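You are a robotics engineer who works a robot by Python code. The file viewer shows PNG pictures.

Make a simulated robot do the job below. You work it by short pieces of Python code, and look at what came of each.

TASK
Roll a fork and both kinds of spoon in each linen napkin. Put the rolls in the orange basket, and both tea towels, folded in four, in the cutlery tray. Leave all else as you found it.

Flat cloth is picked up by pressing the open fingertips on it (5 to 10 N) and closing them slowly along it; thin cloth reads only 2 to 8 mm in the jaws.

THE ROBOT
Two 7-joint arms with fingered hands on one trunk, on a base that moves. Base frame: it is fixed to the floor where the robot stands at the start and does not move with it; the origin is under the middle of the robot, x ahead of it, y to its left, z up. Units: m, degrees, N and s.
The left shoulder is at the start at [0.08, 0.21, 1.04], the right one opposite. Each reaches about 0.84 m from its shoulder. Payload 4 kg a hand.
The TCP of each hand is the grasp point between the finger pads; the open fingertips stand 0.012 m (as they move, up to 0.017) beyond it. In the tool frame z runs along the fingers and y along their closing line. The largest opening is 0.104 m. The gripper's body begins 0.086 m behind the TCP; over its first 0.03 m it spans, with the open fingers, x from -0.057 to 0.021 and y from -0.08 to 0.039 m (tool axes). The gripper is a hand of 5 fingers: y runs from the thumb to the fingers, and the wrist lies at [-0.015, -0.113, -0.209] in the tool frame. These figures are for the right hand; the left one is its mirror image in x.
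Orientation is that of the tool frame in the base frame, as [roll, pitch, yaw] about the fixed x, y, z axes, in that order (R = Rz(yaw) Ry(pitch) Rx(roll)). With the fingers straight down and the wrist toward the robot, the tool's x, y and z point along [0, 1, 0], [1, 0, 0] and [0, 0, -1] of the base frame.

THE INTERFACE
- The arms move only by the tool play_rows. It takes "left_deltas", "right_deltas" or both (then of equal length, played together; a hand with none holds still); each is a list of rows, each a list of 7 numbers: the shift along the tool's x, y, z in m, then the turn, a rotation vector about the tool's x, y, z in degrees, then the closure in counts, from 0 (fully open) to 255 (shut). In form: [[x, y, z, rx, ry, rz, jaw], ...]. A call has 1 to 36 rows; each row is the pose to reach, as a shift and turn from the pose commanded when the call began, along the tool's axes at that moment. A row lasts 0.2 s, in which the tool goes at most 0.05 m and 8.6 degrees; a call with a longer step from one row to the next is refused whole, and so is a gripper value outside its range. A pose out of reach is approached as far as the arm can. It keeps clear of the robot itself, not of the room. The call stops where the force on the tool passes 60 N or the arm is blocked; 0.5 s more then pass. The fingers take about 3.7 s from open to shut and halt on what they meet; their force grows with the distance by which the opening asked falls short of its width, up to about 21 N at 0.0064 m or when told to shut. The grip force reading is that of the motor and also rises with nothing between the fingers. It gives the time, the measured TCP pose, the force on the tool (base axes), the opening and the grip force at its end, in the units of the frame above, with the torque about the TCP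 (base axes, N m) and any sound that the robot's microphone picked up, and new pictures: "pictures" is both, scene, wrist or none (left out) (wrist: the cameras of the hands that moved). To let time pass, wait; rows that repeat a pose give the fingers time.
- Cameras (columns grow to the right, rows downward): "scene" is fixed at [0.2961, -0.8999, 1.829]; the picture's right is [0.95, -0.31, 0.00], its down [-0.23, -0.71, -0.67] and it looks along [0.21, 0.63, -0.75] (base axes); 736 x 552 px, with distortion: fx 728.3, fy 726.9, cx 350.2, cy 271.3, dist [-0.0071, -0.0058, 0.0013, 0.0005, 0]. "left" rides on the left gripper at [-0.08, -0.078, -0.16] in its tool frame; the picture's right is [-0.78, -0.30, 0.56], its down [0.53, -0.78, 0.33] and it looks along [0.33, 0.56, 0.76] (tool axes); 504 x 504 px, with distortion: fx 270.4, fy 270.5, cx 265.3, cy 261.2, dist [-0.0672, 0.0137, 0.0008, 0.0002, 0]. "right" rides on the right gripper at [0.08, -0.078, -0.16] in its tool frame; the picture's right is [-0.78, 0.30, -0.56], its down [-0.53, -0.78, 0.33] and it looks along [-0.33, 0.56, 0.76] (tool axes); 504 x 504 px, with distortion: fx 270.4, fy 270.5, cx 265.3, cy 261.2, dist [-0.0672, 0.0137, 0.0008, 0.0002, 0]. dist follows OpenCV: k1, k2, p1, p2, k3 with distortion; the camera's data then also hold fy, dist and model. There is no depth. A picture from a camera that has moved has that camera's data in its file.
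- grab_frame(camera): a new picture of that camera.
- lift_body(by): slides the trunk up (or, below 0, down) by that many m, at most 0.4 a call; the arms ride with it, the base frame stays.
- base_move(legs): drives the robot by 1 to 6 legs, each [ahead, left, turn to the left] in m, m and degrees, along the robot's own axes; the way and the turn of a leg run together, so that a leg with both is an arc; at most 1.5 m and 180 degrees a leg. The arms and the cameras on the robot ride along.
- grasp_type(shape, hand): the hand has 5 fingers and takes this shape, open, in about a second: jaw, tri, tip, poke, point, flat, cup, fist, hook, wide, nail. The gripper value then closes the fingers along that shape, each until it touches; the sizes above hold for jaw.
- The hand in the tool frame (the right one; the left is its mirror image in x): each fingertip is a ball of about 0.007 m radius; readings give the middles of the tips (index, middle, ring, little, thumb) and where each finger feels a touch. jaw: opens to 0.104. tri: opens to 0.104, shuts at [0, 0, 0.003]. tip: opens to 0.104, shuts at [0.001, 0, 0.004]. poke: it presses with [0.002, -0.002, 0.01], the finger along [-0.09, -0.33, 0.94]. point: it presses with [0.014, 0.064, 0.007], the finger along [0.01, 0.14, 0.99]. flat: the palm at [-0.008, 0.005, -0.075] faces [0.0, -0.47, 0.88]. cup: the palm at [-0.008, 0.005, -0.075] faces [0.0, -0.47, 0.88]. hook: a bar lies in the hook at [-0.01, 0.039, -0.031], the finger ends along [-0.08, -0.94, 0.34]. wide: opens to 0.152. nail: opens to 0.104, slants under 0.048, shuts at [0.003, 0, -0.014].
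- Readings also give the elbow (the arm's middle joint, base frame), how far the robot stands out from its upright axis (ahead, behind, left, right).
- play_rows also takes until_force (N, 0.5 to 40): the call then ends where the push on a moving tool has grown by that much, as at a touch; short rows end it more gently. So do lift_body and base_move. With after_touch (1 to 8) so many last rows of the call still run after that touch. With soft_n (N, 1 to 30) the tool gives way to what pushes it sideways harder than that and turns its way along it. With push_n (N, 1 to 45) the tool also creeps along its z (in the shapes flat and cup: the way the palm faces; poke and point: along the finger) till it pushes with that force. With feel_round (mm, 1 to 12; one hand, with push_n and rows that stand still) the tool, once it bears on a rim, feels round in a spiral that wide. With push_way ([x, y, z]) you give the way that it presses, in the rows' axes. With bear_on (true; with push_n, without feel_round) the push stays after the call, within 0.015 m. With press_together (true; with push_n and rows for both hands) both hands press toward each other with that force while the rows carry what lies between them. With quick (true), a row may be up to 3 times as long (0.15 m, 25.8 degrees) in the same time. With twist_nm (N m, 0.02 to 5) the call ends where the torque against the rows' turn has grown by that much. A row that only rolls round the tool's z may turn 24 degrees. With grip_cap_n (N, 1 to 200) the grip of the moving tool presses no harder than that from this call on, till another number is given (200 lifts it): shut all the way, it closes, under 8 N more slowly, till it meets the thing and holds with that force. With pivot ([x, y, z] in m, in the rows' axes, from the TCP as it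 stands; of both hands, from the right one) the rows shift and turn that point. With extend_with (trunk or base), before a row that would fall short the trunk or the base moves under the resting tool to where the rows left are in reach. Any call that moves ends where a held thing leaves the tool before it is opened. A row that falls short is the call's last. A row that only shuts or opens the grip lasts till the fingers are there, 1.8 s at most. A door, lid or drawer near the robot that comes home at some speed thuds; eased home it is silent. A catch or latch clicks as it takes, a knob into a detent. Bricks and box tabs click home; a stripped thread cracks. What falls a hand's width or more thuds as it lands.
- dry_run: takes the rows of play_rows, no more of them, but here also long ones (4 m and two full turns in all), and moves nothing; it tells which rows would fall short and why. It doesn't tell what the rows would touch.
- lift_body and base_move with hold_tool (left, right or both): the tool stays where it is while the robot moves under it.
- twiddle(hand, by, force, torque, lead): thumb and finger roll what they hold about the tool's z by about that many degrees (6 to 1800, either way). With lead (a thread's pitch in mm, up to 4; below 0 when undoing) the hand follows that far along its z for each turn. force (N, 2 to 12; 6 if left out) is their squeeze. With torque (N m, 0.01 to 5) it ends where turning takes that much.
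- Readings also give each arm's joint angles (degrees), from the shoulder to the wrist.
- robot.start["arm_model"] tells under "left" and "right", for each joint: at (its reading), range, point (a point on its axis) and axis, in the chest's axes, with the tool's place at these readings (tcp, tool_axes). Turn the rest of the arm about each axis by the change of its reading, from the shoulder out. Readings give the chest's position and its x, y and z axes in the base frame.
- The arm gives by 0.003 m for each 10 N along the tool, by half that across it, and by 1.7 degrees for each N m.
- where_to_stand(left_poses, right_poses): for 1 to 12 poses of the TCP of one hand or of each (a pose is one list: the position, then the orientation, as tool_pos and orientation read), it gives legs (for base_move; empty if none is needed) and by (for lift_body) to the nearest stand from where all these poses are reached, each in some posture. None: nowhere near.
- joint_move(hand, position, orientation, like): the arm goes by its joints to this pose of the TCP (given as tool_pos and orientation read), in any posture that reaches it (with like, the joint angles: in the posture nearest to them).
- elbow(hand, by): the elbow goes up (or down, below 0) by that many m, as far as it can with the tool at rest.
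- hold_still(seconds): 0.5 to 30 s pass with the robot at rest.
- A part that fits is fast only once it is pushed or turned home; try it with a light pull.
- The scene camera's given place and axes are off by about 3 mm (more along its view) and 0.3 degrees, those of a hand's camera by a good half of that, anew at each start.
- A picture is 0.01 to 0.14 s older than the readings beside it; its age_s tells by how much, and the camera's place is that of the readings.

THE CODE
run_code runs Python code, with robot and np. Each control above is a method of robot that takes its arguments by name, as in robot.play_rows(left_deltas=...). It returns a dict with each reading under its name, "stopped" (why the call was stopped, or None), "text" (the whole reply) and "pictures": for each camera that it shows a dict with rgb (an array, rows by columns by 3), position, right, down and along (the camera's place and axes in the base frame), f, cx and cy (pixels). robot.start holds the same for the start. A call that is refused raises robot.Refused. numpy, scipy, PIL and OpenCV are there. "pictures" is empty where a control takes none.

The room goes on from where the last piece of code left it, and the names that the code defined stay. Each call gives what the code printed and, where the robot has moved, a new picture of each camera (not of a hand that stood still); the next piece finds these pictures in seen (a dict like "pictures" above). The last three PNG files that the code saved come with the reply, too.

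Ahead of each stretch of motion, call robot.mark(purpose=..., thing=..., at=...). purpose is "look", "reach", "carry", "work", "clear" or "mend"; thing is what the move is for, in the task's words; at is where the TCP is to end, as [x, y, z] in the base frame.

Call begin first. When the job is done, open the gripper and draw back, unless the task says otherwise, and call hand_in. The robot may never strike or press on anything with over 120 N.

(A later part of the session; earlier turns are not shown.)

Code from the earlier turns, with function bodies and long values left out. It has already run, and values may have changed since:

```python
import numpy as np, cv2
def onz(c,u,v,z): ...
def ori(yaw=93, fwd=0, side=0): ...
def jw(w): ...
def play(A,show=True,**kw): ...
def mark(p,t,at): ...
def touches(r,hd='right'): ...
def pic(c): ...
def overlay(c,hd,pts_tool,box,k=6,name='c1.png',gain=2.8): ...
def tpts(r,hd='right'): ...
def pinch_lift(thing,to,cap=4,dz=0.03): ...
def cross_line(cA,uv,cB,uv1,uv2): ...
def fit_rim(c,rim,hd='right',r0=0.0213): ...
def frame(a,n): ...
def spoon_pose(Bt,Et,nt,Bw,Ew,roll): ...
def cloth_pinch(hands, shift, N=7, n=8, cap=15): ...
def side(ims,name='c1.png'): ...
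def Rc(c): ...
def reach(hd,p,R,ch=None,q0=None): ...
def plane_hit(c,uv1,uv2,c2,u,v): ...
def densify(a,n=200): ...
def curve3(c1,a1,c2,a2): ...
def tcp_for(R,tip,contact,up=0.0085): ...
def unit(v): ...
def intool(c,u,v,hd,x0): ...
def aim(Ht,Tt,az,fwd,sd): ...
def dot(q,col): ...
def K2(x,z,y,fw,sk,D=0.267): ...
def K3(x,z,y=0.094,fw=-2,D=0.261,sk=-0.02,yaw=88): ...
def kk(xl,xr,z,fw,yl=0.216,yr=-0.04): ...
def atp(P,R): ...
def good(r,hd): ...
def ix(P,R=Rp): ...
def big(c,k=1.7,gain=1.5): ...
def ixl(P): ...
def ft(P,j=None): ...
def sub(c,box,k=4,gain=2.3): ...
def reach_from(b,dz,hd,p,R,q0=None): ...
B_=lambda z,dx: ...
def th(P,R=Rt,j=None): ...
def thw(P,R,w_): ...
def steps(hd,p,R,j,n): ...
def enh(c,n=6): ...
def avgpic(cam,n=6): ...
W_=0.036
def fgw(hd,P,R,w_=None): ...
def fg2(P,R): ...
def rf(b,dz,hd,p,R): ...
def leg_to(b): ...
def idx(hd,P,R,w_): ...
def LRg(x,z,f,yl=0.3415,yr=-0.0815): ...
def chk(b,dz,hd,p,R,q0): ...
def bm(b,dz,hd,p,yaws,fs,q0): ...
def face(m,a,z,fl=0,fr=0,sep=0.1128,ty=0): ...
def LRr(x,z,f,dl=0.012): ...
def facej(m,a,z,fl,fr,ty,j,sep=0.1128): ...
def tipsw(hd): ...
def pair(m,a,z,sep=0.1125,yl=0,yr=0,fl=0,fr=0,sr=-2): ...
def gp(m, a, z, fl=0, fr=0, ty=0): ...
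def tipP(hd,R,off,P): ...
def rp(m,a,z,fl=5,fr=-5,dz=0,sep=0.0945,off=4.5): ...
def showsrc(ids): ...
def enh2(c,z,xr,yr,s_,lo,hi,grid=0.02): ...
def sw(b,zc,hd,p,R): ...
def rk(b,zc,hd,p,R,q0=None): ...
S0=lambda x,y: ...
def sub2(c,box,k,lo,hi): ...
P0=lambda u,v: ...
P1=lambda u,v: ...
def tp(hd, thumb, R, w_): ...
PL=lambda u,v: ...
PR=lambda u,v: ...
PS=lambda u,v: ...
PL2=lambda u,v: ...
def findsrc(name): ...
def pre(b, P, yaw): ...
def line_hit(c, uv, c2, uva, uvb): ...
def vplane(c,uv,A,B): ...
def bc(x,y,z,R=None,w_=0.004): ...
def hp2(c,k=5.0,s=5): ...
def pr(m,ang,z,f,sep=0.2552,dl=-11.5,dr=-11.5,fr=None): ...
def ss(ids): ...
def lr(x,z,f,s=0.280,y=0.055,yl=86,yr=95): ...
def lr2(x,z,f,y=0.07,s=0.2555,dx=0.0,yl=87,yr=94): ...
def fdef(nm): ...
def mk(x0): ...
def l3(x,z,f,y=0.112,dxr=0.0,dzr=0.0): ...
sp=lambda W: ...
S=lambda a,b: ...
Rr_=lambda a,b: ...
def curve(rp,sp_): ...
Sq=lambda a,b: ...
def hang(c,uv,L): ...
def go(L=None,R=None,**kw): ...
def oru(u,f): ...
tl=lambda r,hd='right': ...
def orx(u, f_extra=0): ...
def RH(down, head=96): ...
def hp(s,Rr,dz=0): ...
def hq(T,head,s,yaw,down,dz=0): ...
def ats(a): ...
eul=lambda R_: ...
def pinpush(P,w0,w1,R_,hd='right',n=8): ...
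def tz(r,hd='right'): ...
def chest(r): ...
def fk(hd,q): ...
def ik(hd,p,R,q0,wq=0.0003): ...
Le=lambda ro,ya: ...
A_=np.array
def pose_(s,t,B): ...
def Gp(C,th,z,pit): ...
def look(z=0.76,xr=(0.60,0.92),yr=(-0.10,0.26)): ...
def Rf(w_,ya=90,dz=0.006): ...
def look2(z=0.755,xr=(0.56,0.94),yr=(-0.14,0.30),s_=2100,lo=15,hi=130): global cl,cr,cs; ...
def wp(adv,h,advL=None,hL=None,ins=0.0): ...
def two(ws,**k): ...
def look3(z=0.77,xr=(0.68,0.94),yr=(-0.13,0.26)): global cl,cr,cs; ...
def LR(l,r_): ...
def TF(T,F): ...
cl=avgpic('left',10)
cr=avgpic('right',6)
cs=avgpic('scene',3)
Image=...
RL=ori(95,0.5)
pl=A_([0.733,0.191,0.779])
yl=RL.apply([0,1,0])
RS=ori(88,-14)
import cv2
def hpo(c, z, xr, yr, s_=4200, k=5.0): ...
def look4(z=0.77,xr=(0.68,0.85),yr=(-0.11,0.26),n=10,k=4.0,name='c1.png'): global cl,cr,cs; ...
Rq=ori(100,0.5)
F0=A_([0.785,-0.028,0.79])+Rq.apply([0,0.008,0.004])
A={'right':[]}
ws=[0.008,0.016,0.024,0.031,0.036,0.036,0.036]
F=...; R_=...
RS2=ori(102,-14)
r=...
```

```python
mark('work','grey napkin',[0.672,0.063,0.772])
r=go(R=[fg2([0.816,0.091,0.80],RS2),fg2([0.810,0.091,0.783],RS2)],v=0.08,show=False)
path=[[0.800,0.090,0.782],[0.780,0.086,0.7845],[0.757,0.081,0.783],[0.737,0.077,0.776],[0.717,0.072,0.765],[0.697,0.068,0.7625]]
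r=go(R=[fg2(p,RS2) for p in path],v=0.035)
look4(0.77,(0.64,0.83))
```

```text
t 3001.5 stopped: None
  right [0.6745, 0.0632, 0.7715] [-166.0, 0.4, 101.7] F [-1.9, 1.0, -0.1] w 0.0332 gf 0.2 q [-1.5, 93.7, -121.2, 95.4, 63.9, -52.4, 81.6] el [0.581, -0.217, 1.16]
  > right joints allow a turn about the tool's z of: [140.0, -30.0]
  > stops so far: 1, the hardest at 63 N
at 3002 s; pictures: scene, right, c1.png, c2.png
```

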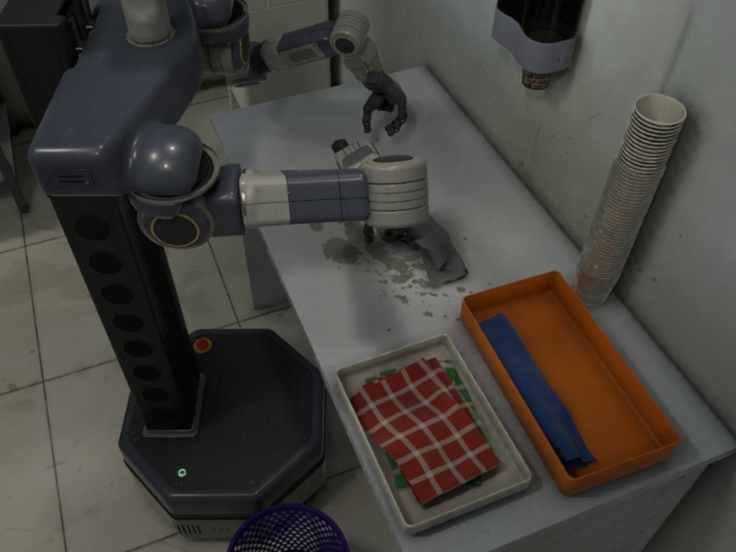

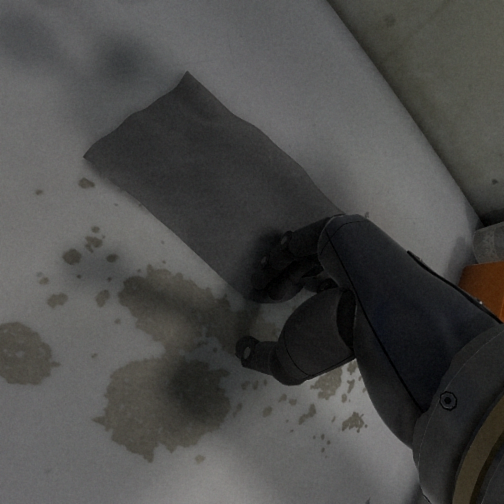

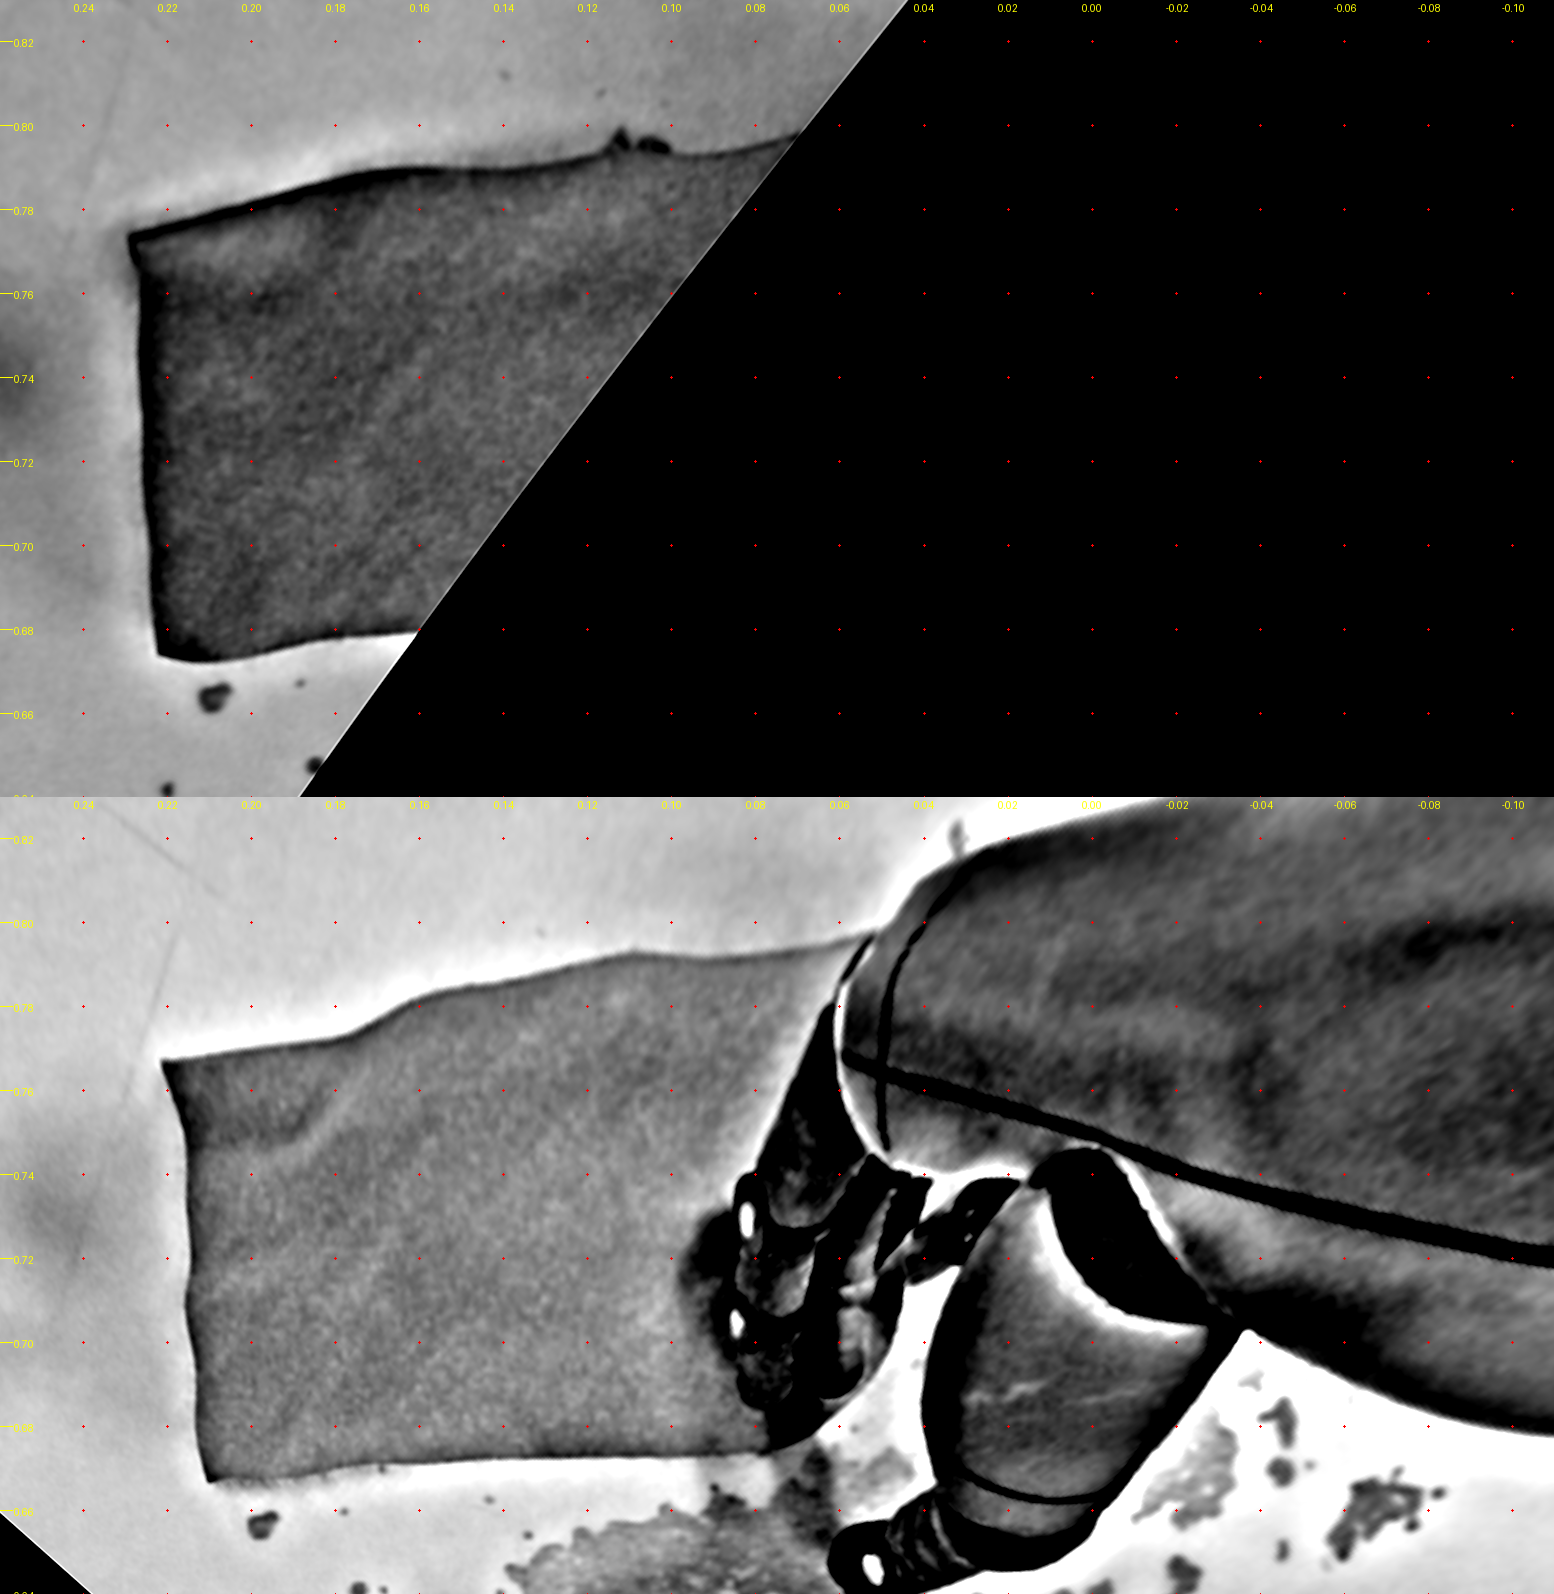

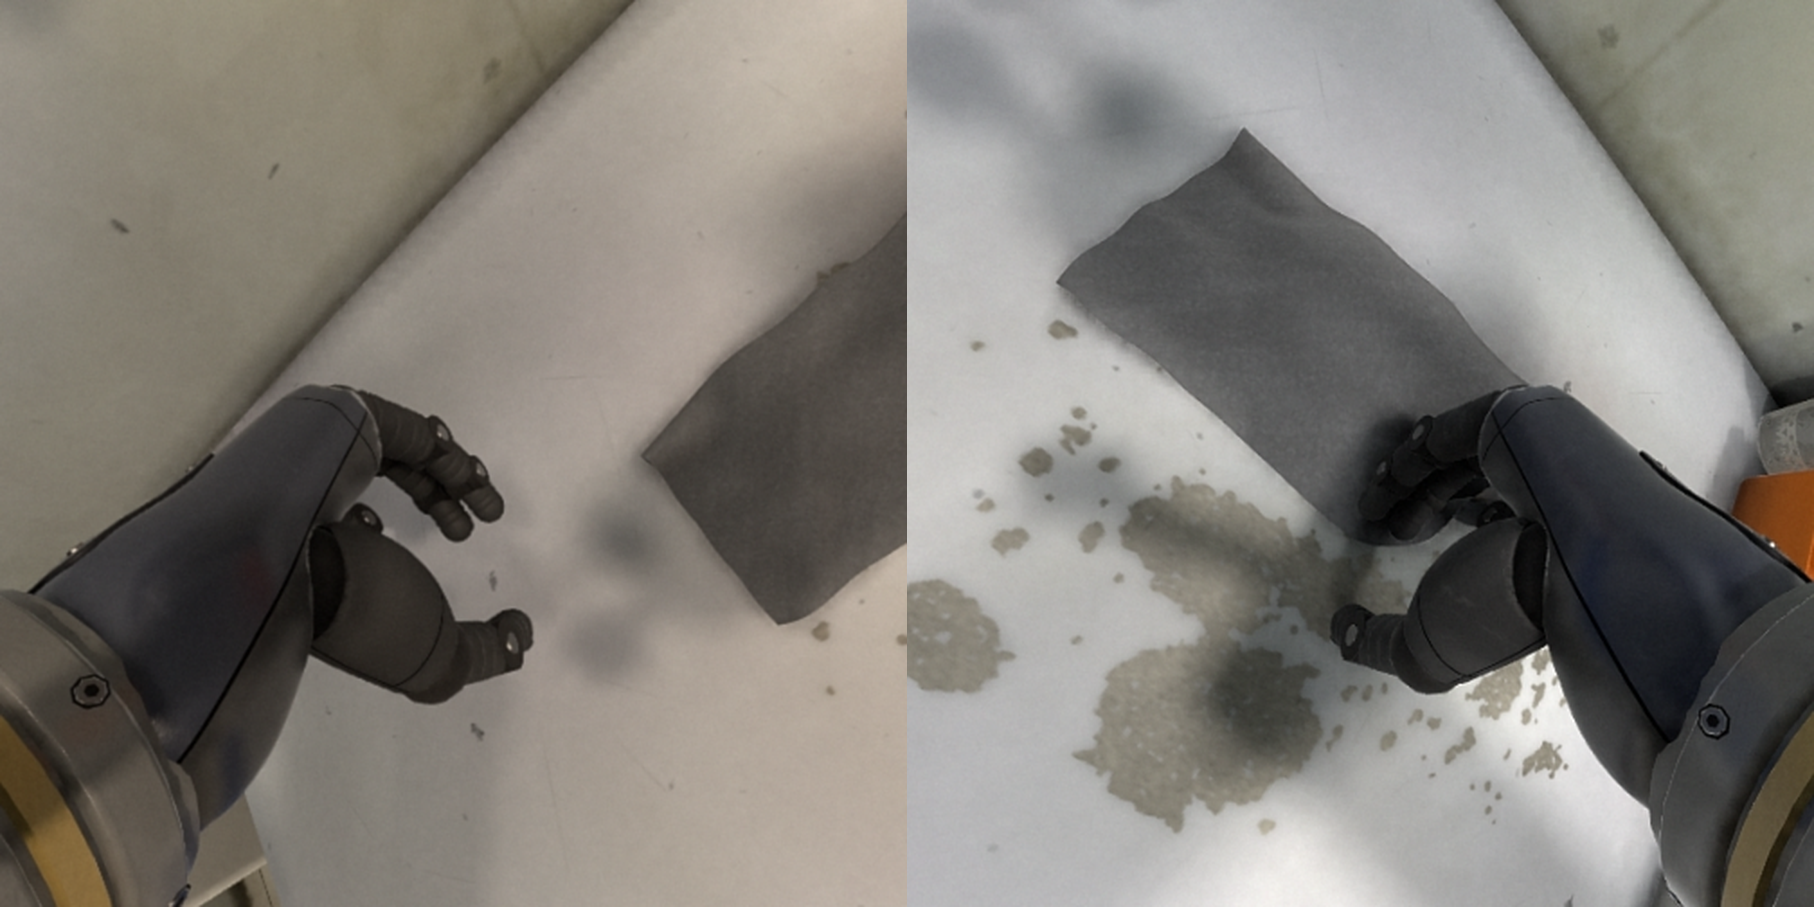

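```python
mark('reach','grey napkin',[0.765,-0.06,0.85])
r=go(R=[fg2([0.69,0.066,0.785],RS2),fg2([0.72,0.03,0.825],RS2),fg2([0.79,-0.06,0.84],ori(98,-10))],v=0.11)
look4(0.77,(0.65,0.84))
try: sub2(cs,(370,180,490,300),7,20,150).save('c3.png')
except Exception as e: print(e)
```

```text
t 3003.9 stopped: None
  right [0.7663, -0.0623, 0.8479] [-170.0, 0.6, 97.7] F [-1.8, 1.0, -0.7] w 0.0332 gf 0.1 q [17.7, 103.2, -115.5, 90.1, 79.9, -46.9, 54.5] el [0.525, -0.3, 1.205]
  > right joints allow a turn about the tool's z of: [130.0, -120.0]
  > stops so far: 1, the hardest at 63 N
at 3004 s; pictures: scene, right, c1.png, c2.png, c3.png
```

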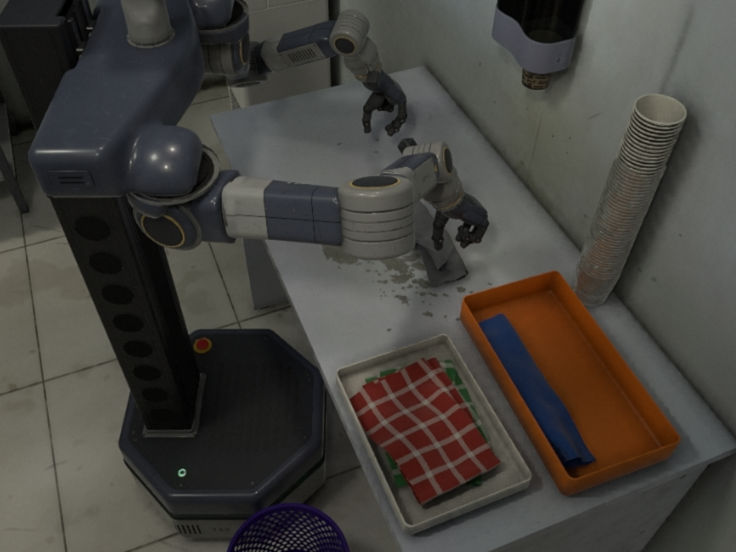

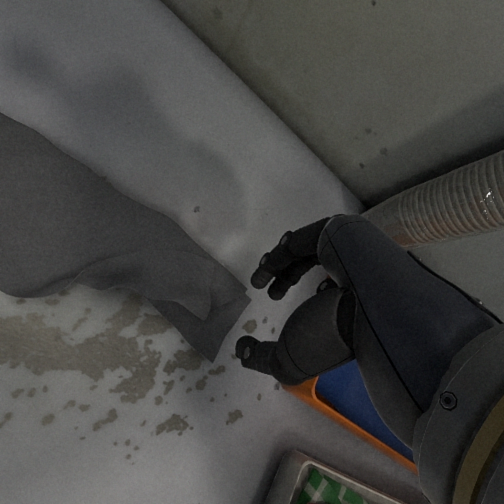

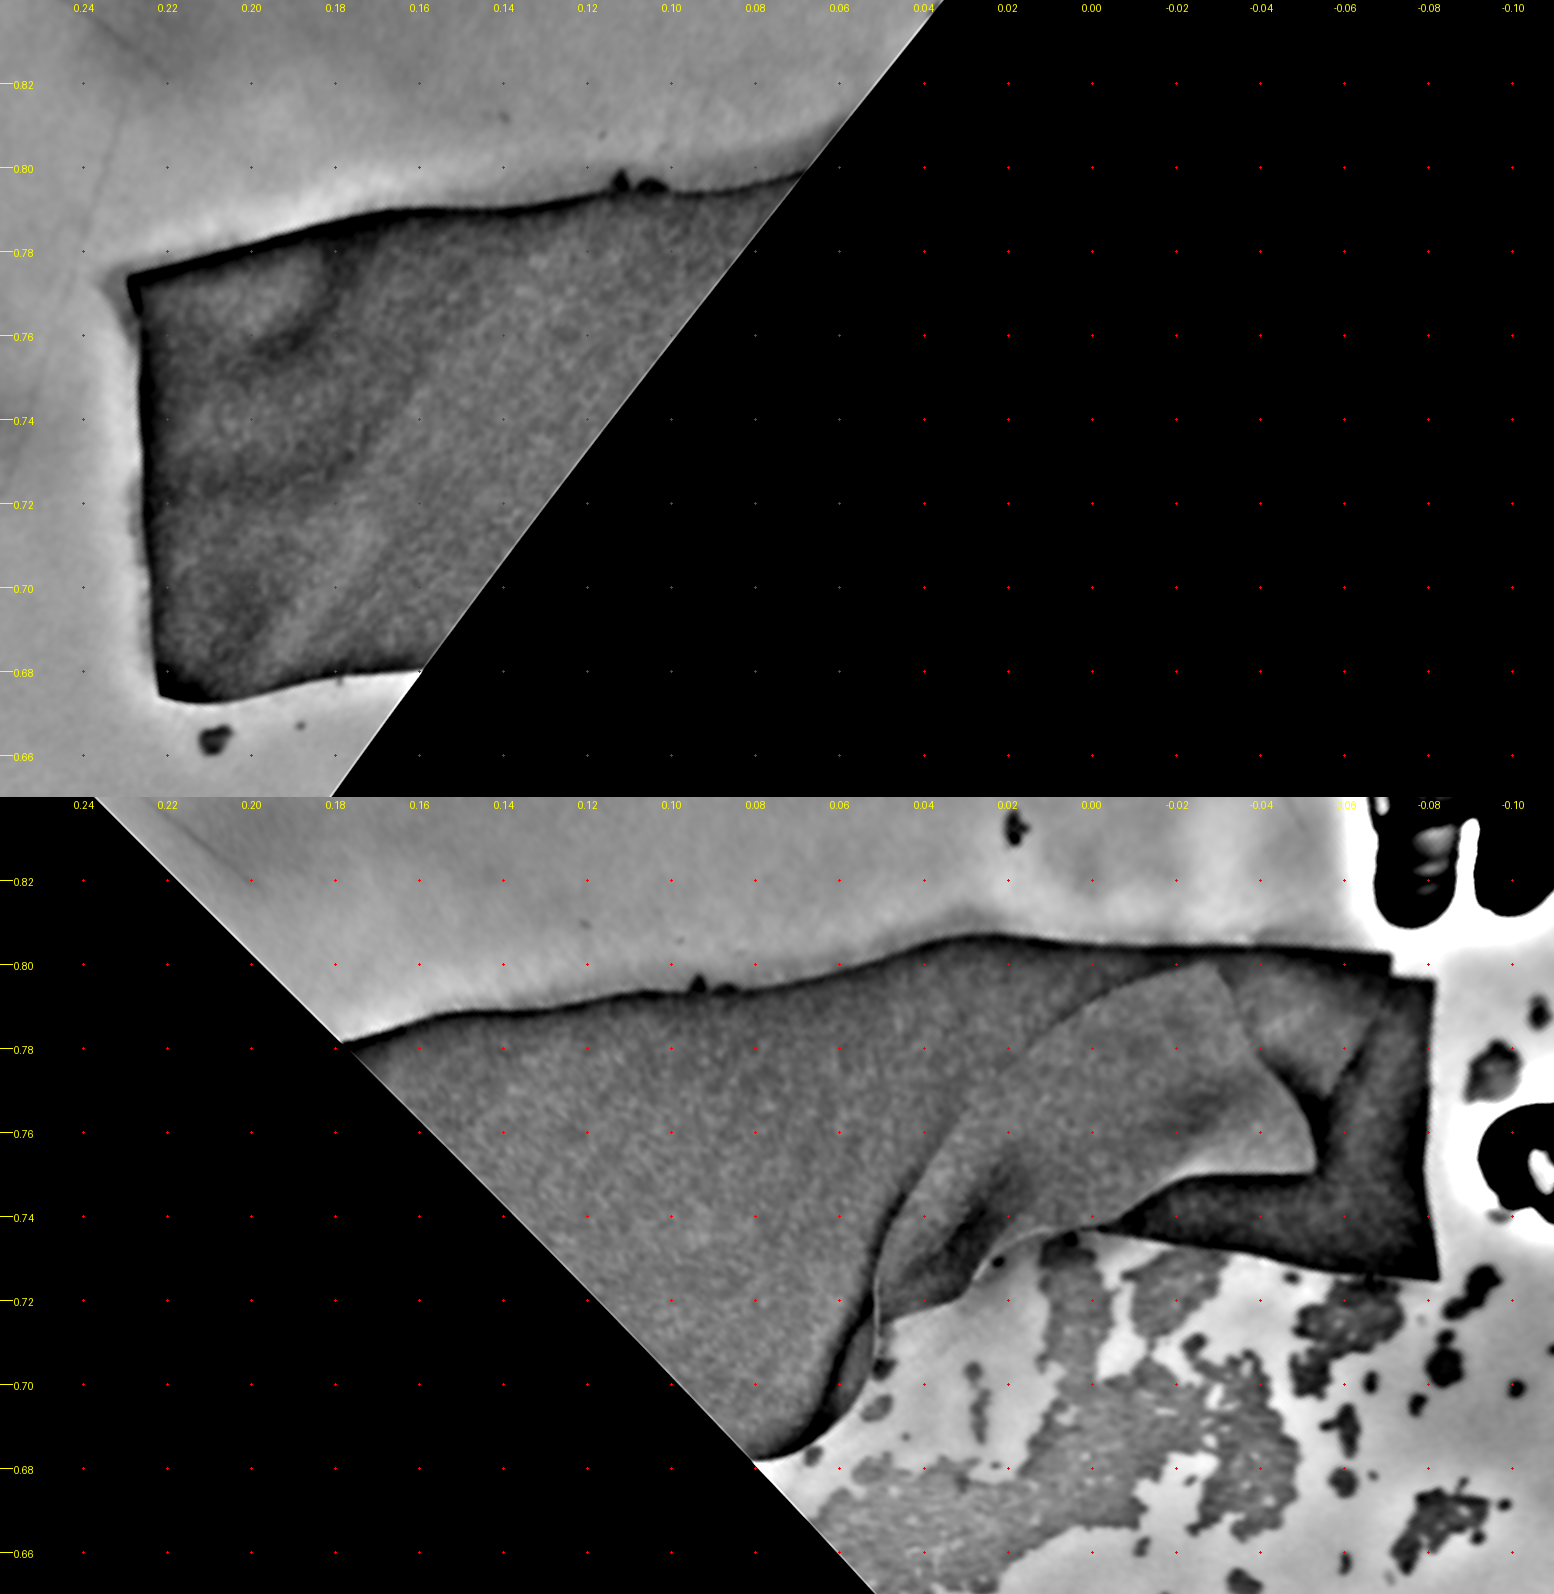

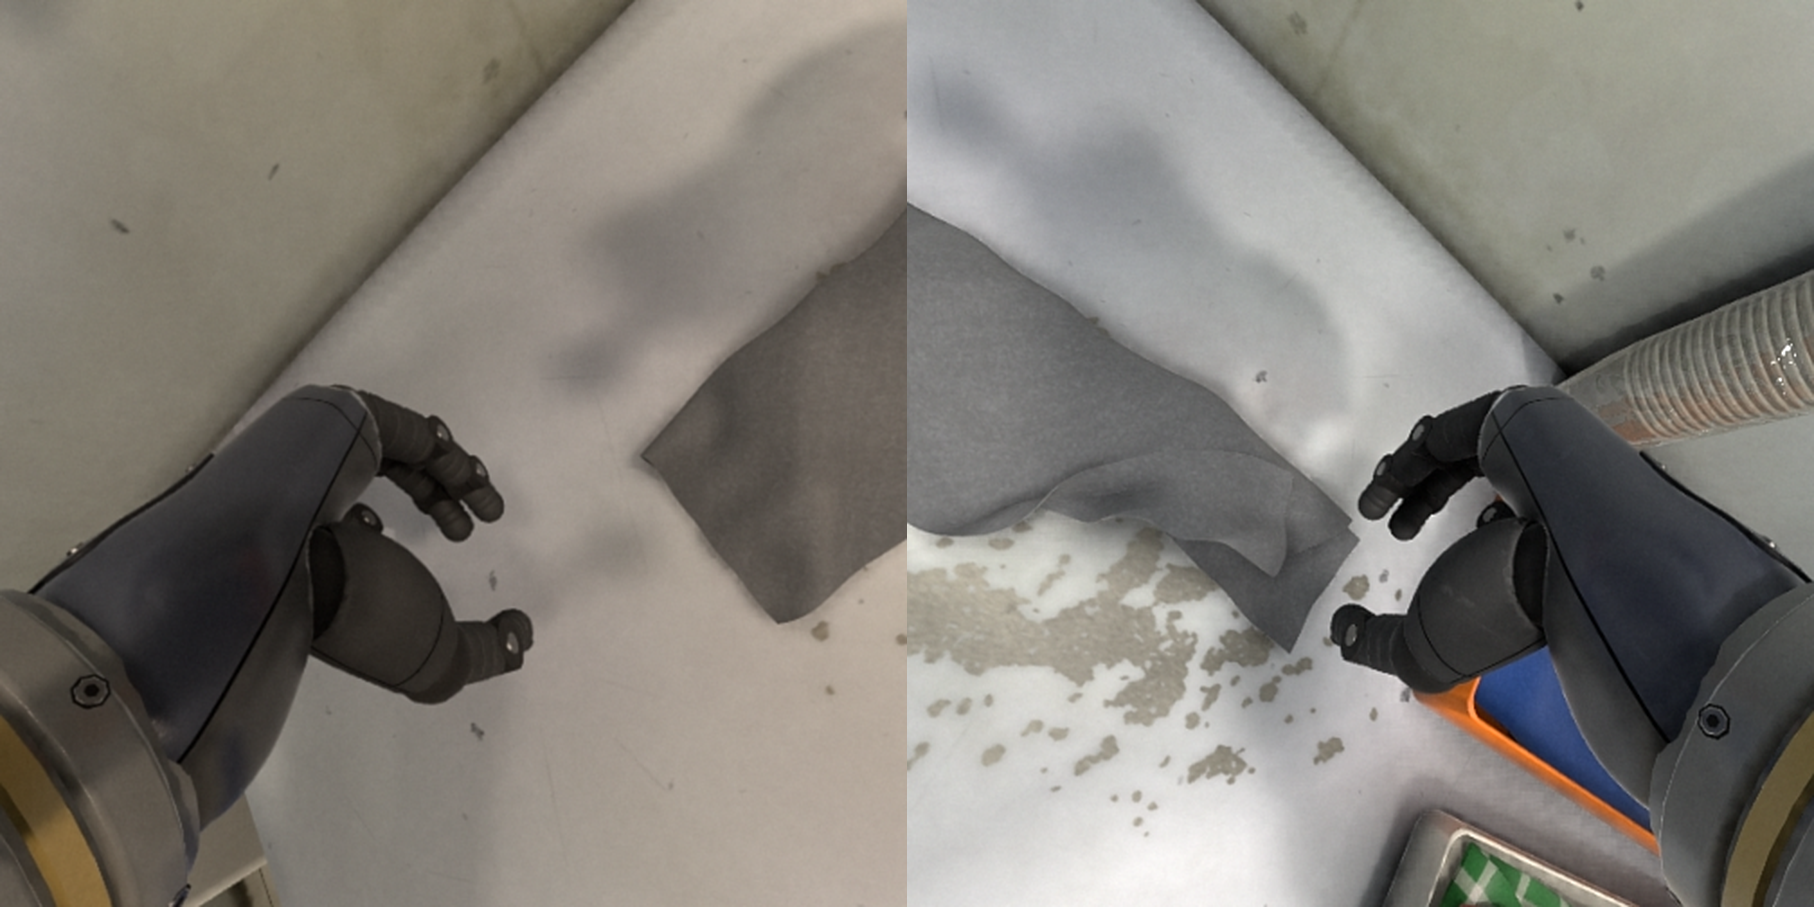

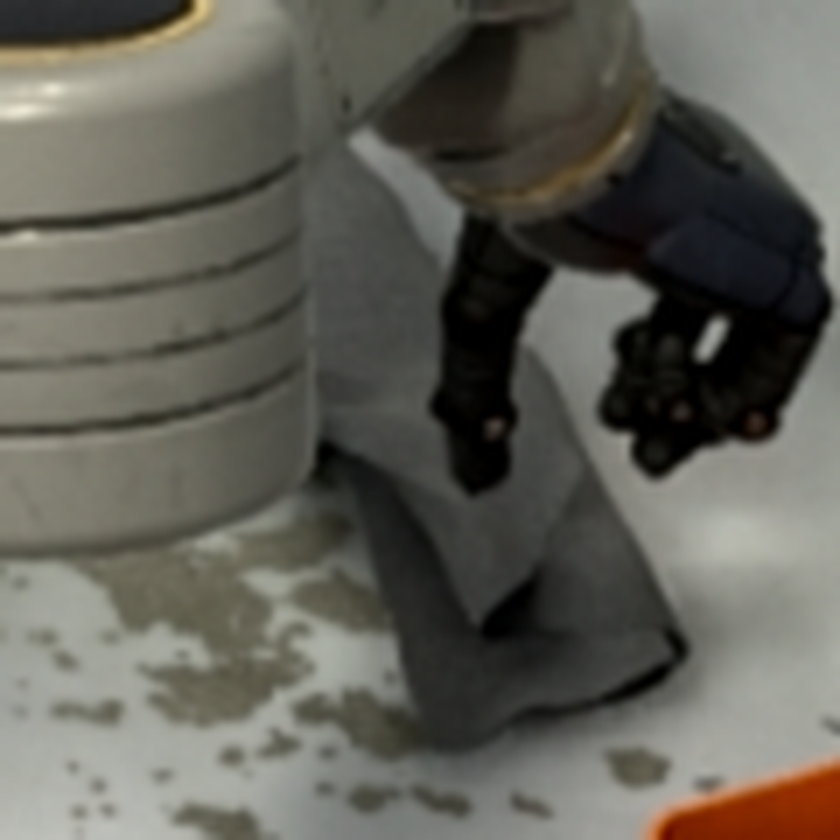

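```python
def meet(c,P,c2,u,v):
    o=A_(c['position']);best=None
    for z in np.arange(0.75,0.81,0.001):
        a=o+(A_(P)-o)*(z-o[2])/(P[2]-o[2]);b=A_(onz(c2,u,v,z))
        d=np.linalg.norm(a[:2]-b[:2])
        if best is None or d<best[0]:best=(round(d,4),np.round(a,4))
    return best
zt=0.78
try:
    m1=meet(cr,[0.80,-0.028,0.77],cs,453.6,245.7);m2=meet(cr,[0.75,-0.053,0.77],cs,438.6,269.3);m3=meet(cr,[0.725,-0.083,0.77],cs,432.5,286.5);m4=meet(cr,[0.796,-0.082,0.77],cs,467.8,273)
    print(m1,m2,m3,m4);zt=float(np.clip(m1[1][2],0.776,0.787))
except Exception as e:print(e)
RS2=ori(103,-14);zc=zt+0.004
mark('work','grey napkin',[0.675,-0.045,0.772])
r=go(R=[fg2([0.818,-0.012,0.808],RS2),fg2([0.813,-0.008,zc],RS2)],v=0.08,show=False)
path=[[0.800,-0.011,zc],[0.780,-0.016,zc+0.001],[0.757,-0.022,zc-0.002],[0.737,-0.027,0.775],[0.717,-0.032,0.765],[0.697,-0.037,0.7625]]
r=go(R=[fg2(p,RS2) for p in path],v=0.035)
mark('reach','grey napkin',[0.755,-0.075,0.84])
r=go(R=[fg2([0.69,-0.04,0.785],RS2),fg2([0.715,-0.055,0.82],RS2),(A_([0.755,-0.075,0.84]),ori(95,-3),jw(0.06))],v=0.11)
look4(0.77,(0.65,0.84))
try: sub2(cs,(370,180,490,300),7,20,150).save('c3.png')
except Exception as e: print(e)
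```

```text
(np.float64(0.0013), array([ 0.792 , -0.0246,  0.791 ])) (np.float64(0.001), array([ 0.7505, -0.0538,  0.767 ])) (np.float64(0.0003), array([ 0.7257, -0.0864,  0.761 ])) (np.float64(0.0043), array([ 0.7964, -0.0824,  0.769 ]))
t 3007.9 stopped: None
  right [0.6746, -0.0419, 0.7716] [-166.0, 0.2, 102.8] F [-1.5, 0.7, -1.3] w 0.0332 gf 0.0 q [17.8, 95.9, -123.8, 102.4, 62.1, -44.5, 69.8] el [0.531, -0.303, 1.171]
  > right joints allow a turn about the tool's z of: [140.0, -20.0]
  > stops so far: 1, the hardest at 63 N
t 3010.0 stopped: None
  right [0.7546, -0.0746, 0.8393] [-177.1, 0.5, 94.8] F [-3.1, 2.4, -0.5] w 0.0587 gf 0.0 q [22.1, 102.8, -118.3, 99.0, 61.5, -43.3, 72.5] el [0.511, -0.316, 1.205]
  > right joints allow a turn about the tool's z of: [150.0, -20.0]
  > stops so far: 1, the hardest at 63 N
at 3010 s; pictures: scene, right, c1.png, c2.png, c3.png
```

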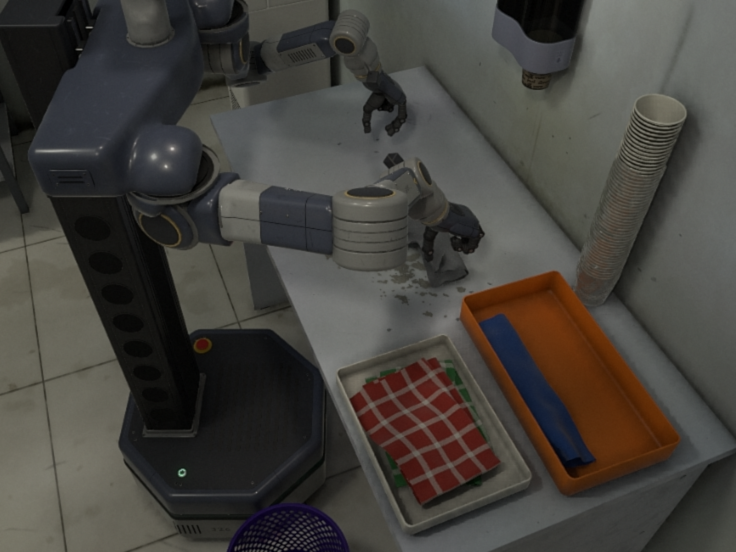

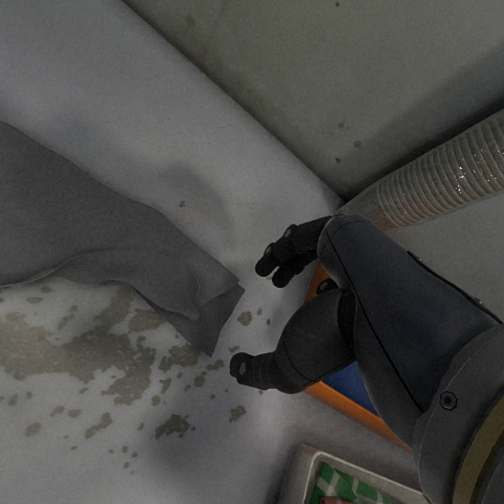

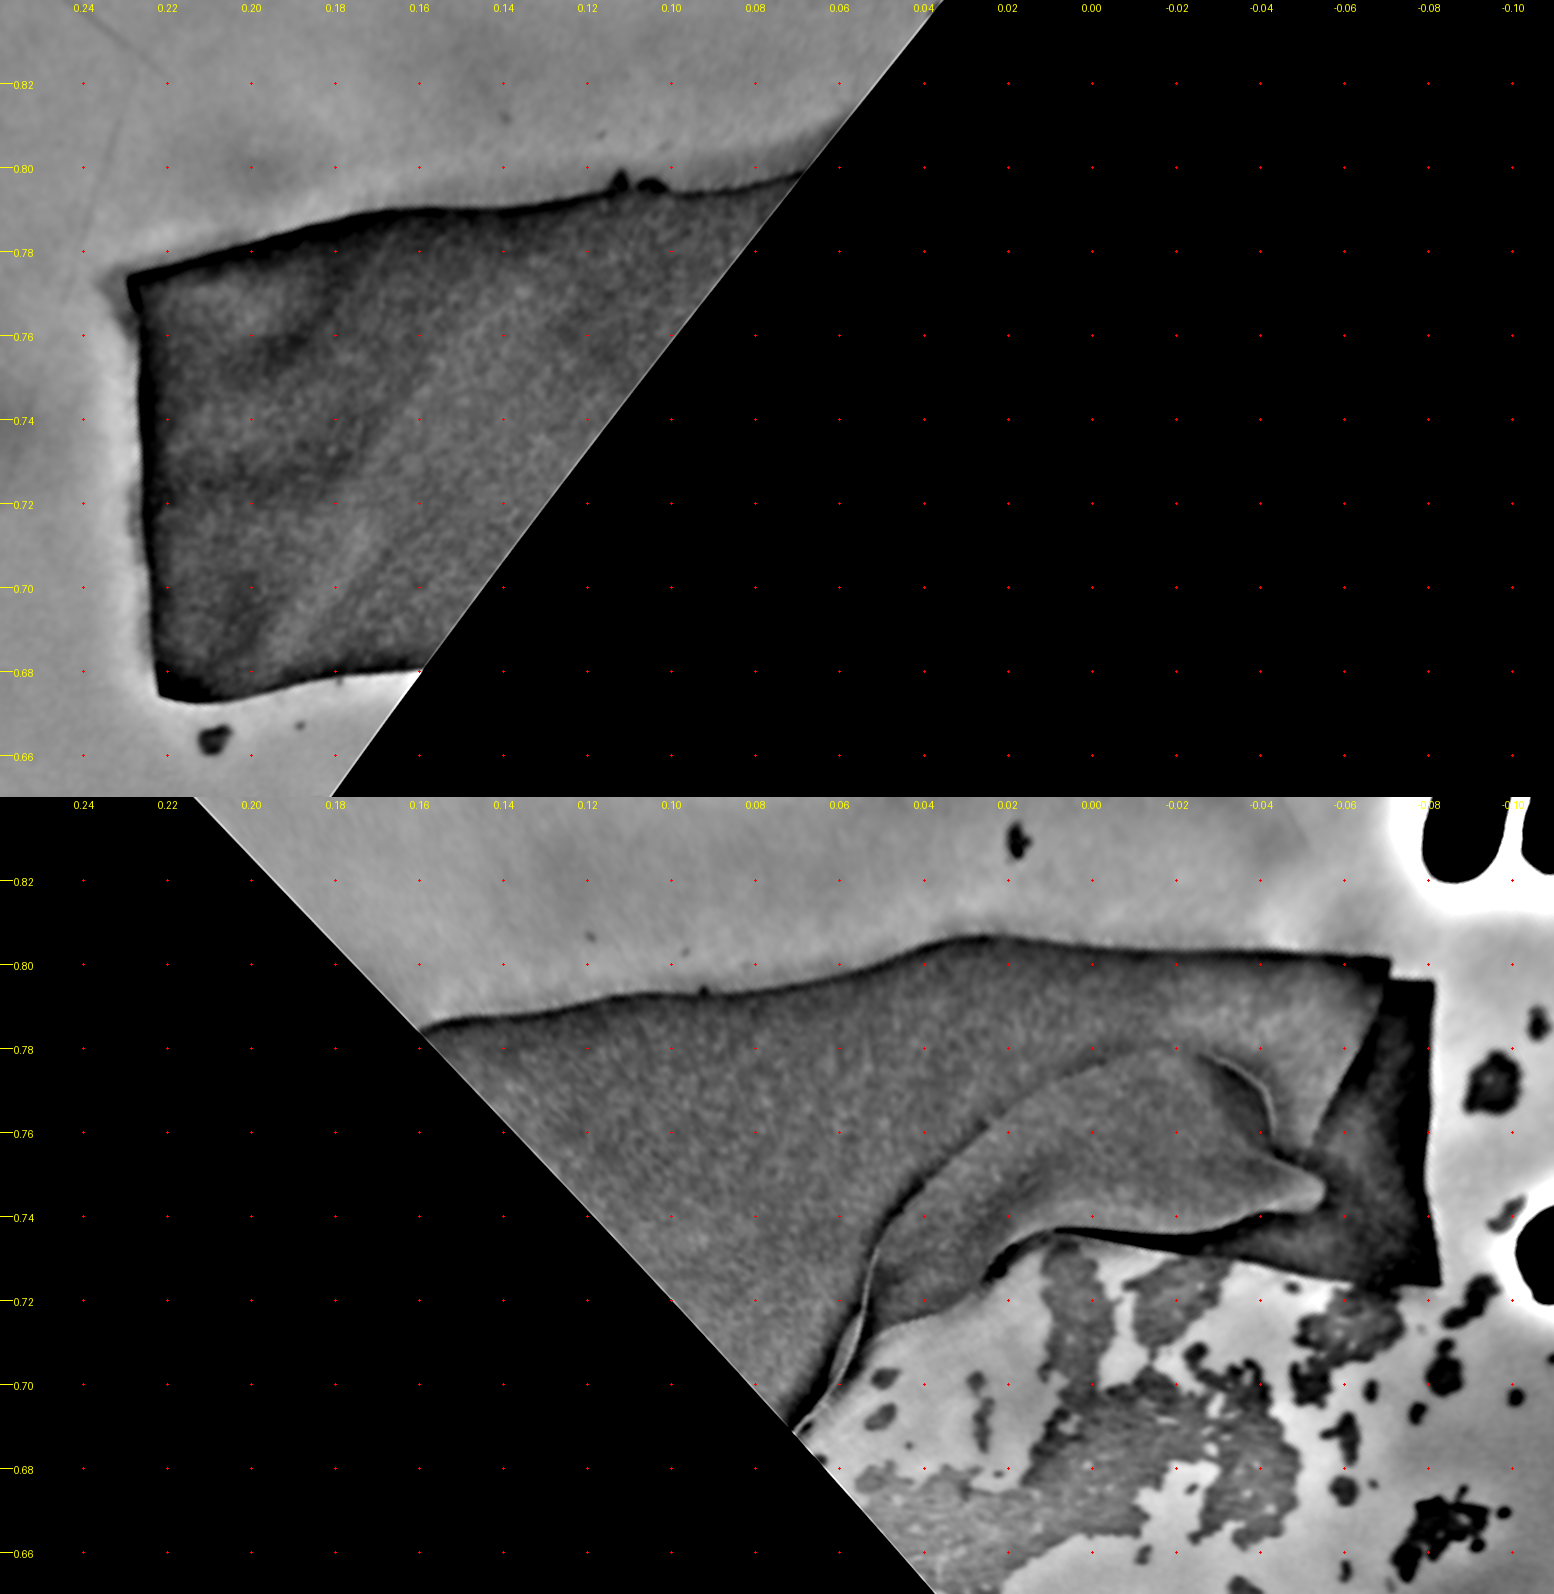

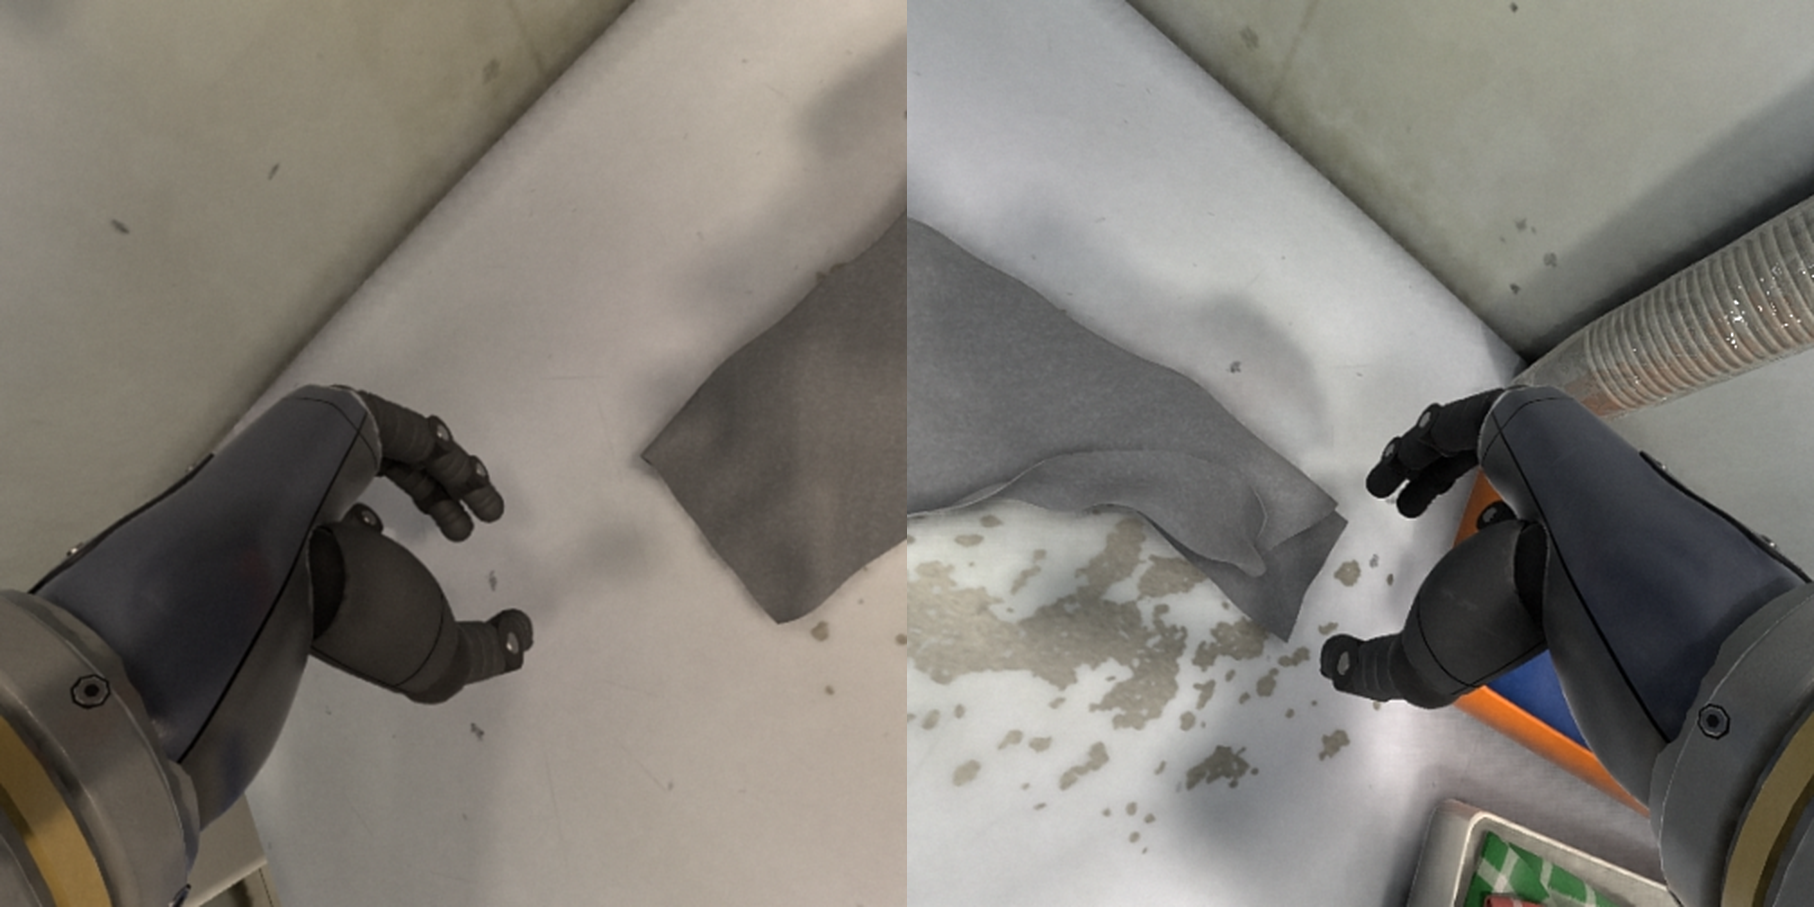

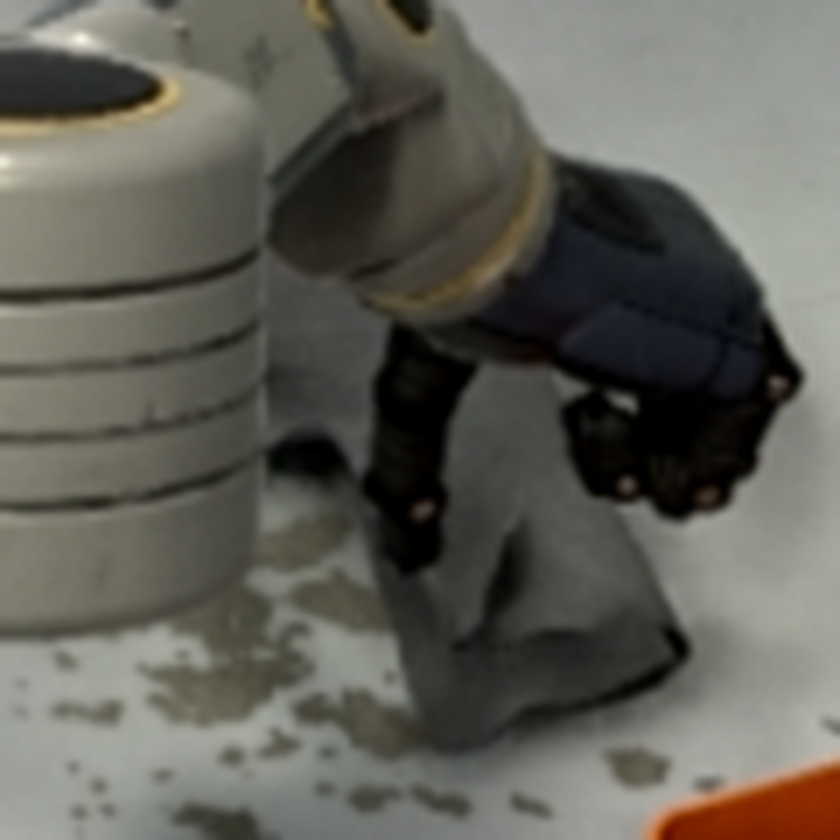

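```python
RS2=ori(105,-14)
mark('work','grey napkin',[0.665,-0.05,0.772])
r=go(R=[fg2([0.755,0.075,0.82],RS2),fg2([0.748,0.078,0.783],RS2)],v=0.12,show=False)
path=[[0.738,0.062,0.777],[0.728,0.043,0.773],[0.718,0.022,0.769],[0.706,0.0,0.765],[0.695,-0.022,0.763],[0.685,-0.043,0.7625]]
r=go(R=[fg2(p,RS2) for p in path],v=0.04)
mark('reach','grey napkin',[0.755,-0.075,0.84])
r=go(R=[fg2([0.678,-0.05,0.785],RS2),fg2([0.71,-0.06,0.82],RS2),(A_([0.755,-0.075,0.84]),ori(95,-3),jw(0.06))],v=0.11)
look4(0.77,(0.65,0.84))
try: sub2(cs,(370,180,490,300),7,20,150).save('c3.png')
except Exception as e: print(e)
```

```text
t 3013.4 stopped: None
  right [0.6623, -0.0484, 0.7707] [-166.1, 0.3, 104.9] F [-2.3, 0.8, 0.2] w 0.0361 gf 0.1 q [18.9, 97.0, -125.9, 104.8, 60.2, -42.3, 70.2] el [0.527, -0.307, 1.18]
  > right joints allow a turn about the tool's z of: [140.0, -20.0]
  > stops so far: 1, the hardest at 63 N
t 3015.1 stopped: None
  right [0.7548, -0.0739, 0.8393] [-177.1, 0.3, 94.9] F [-2.3, -0.2, 0.5] w 0.0579 gf 0.1 q [21.4, 103.9, -119.5, 98.9, 62.0, -42.0, 73.4] el [0.512, -0.312, 1.211]
  > right joints allow a turn about the tool's z of: [150.0, -20.0]
  > stops so far: 1, the hardest at 63 N
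at 3015 s; pictures: scene, c1.png, c2.png, c3.png
```

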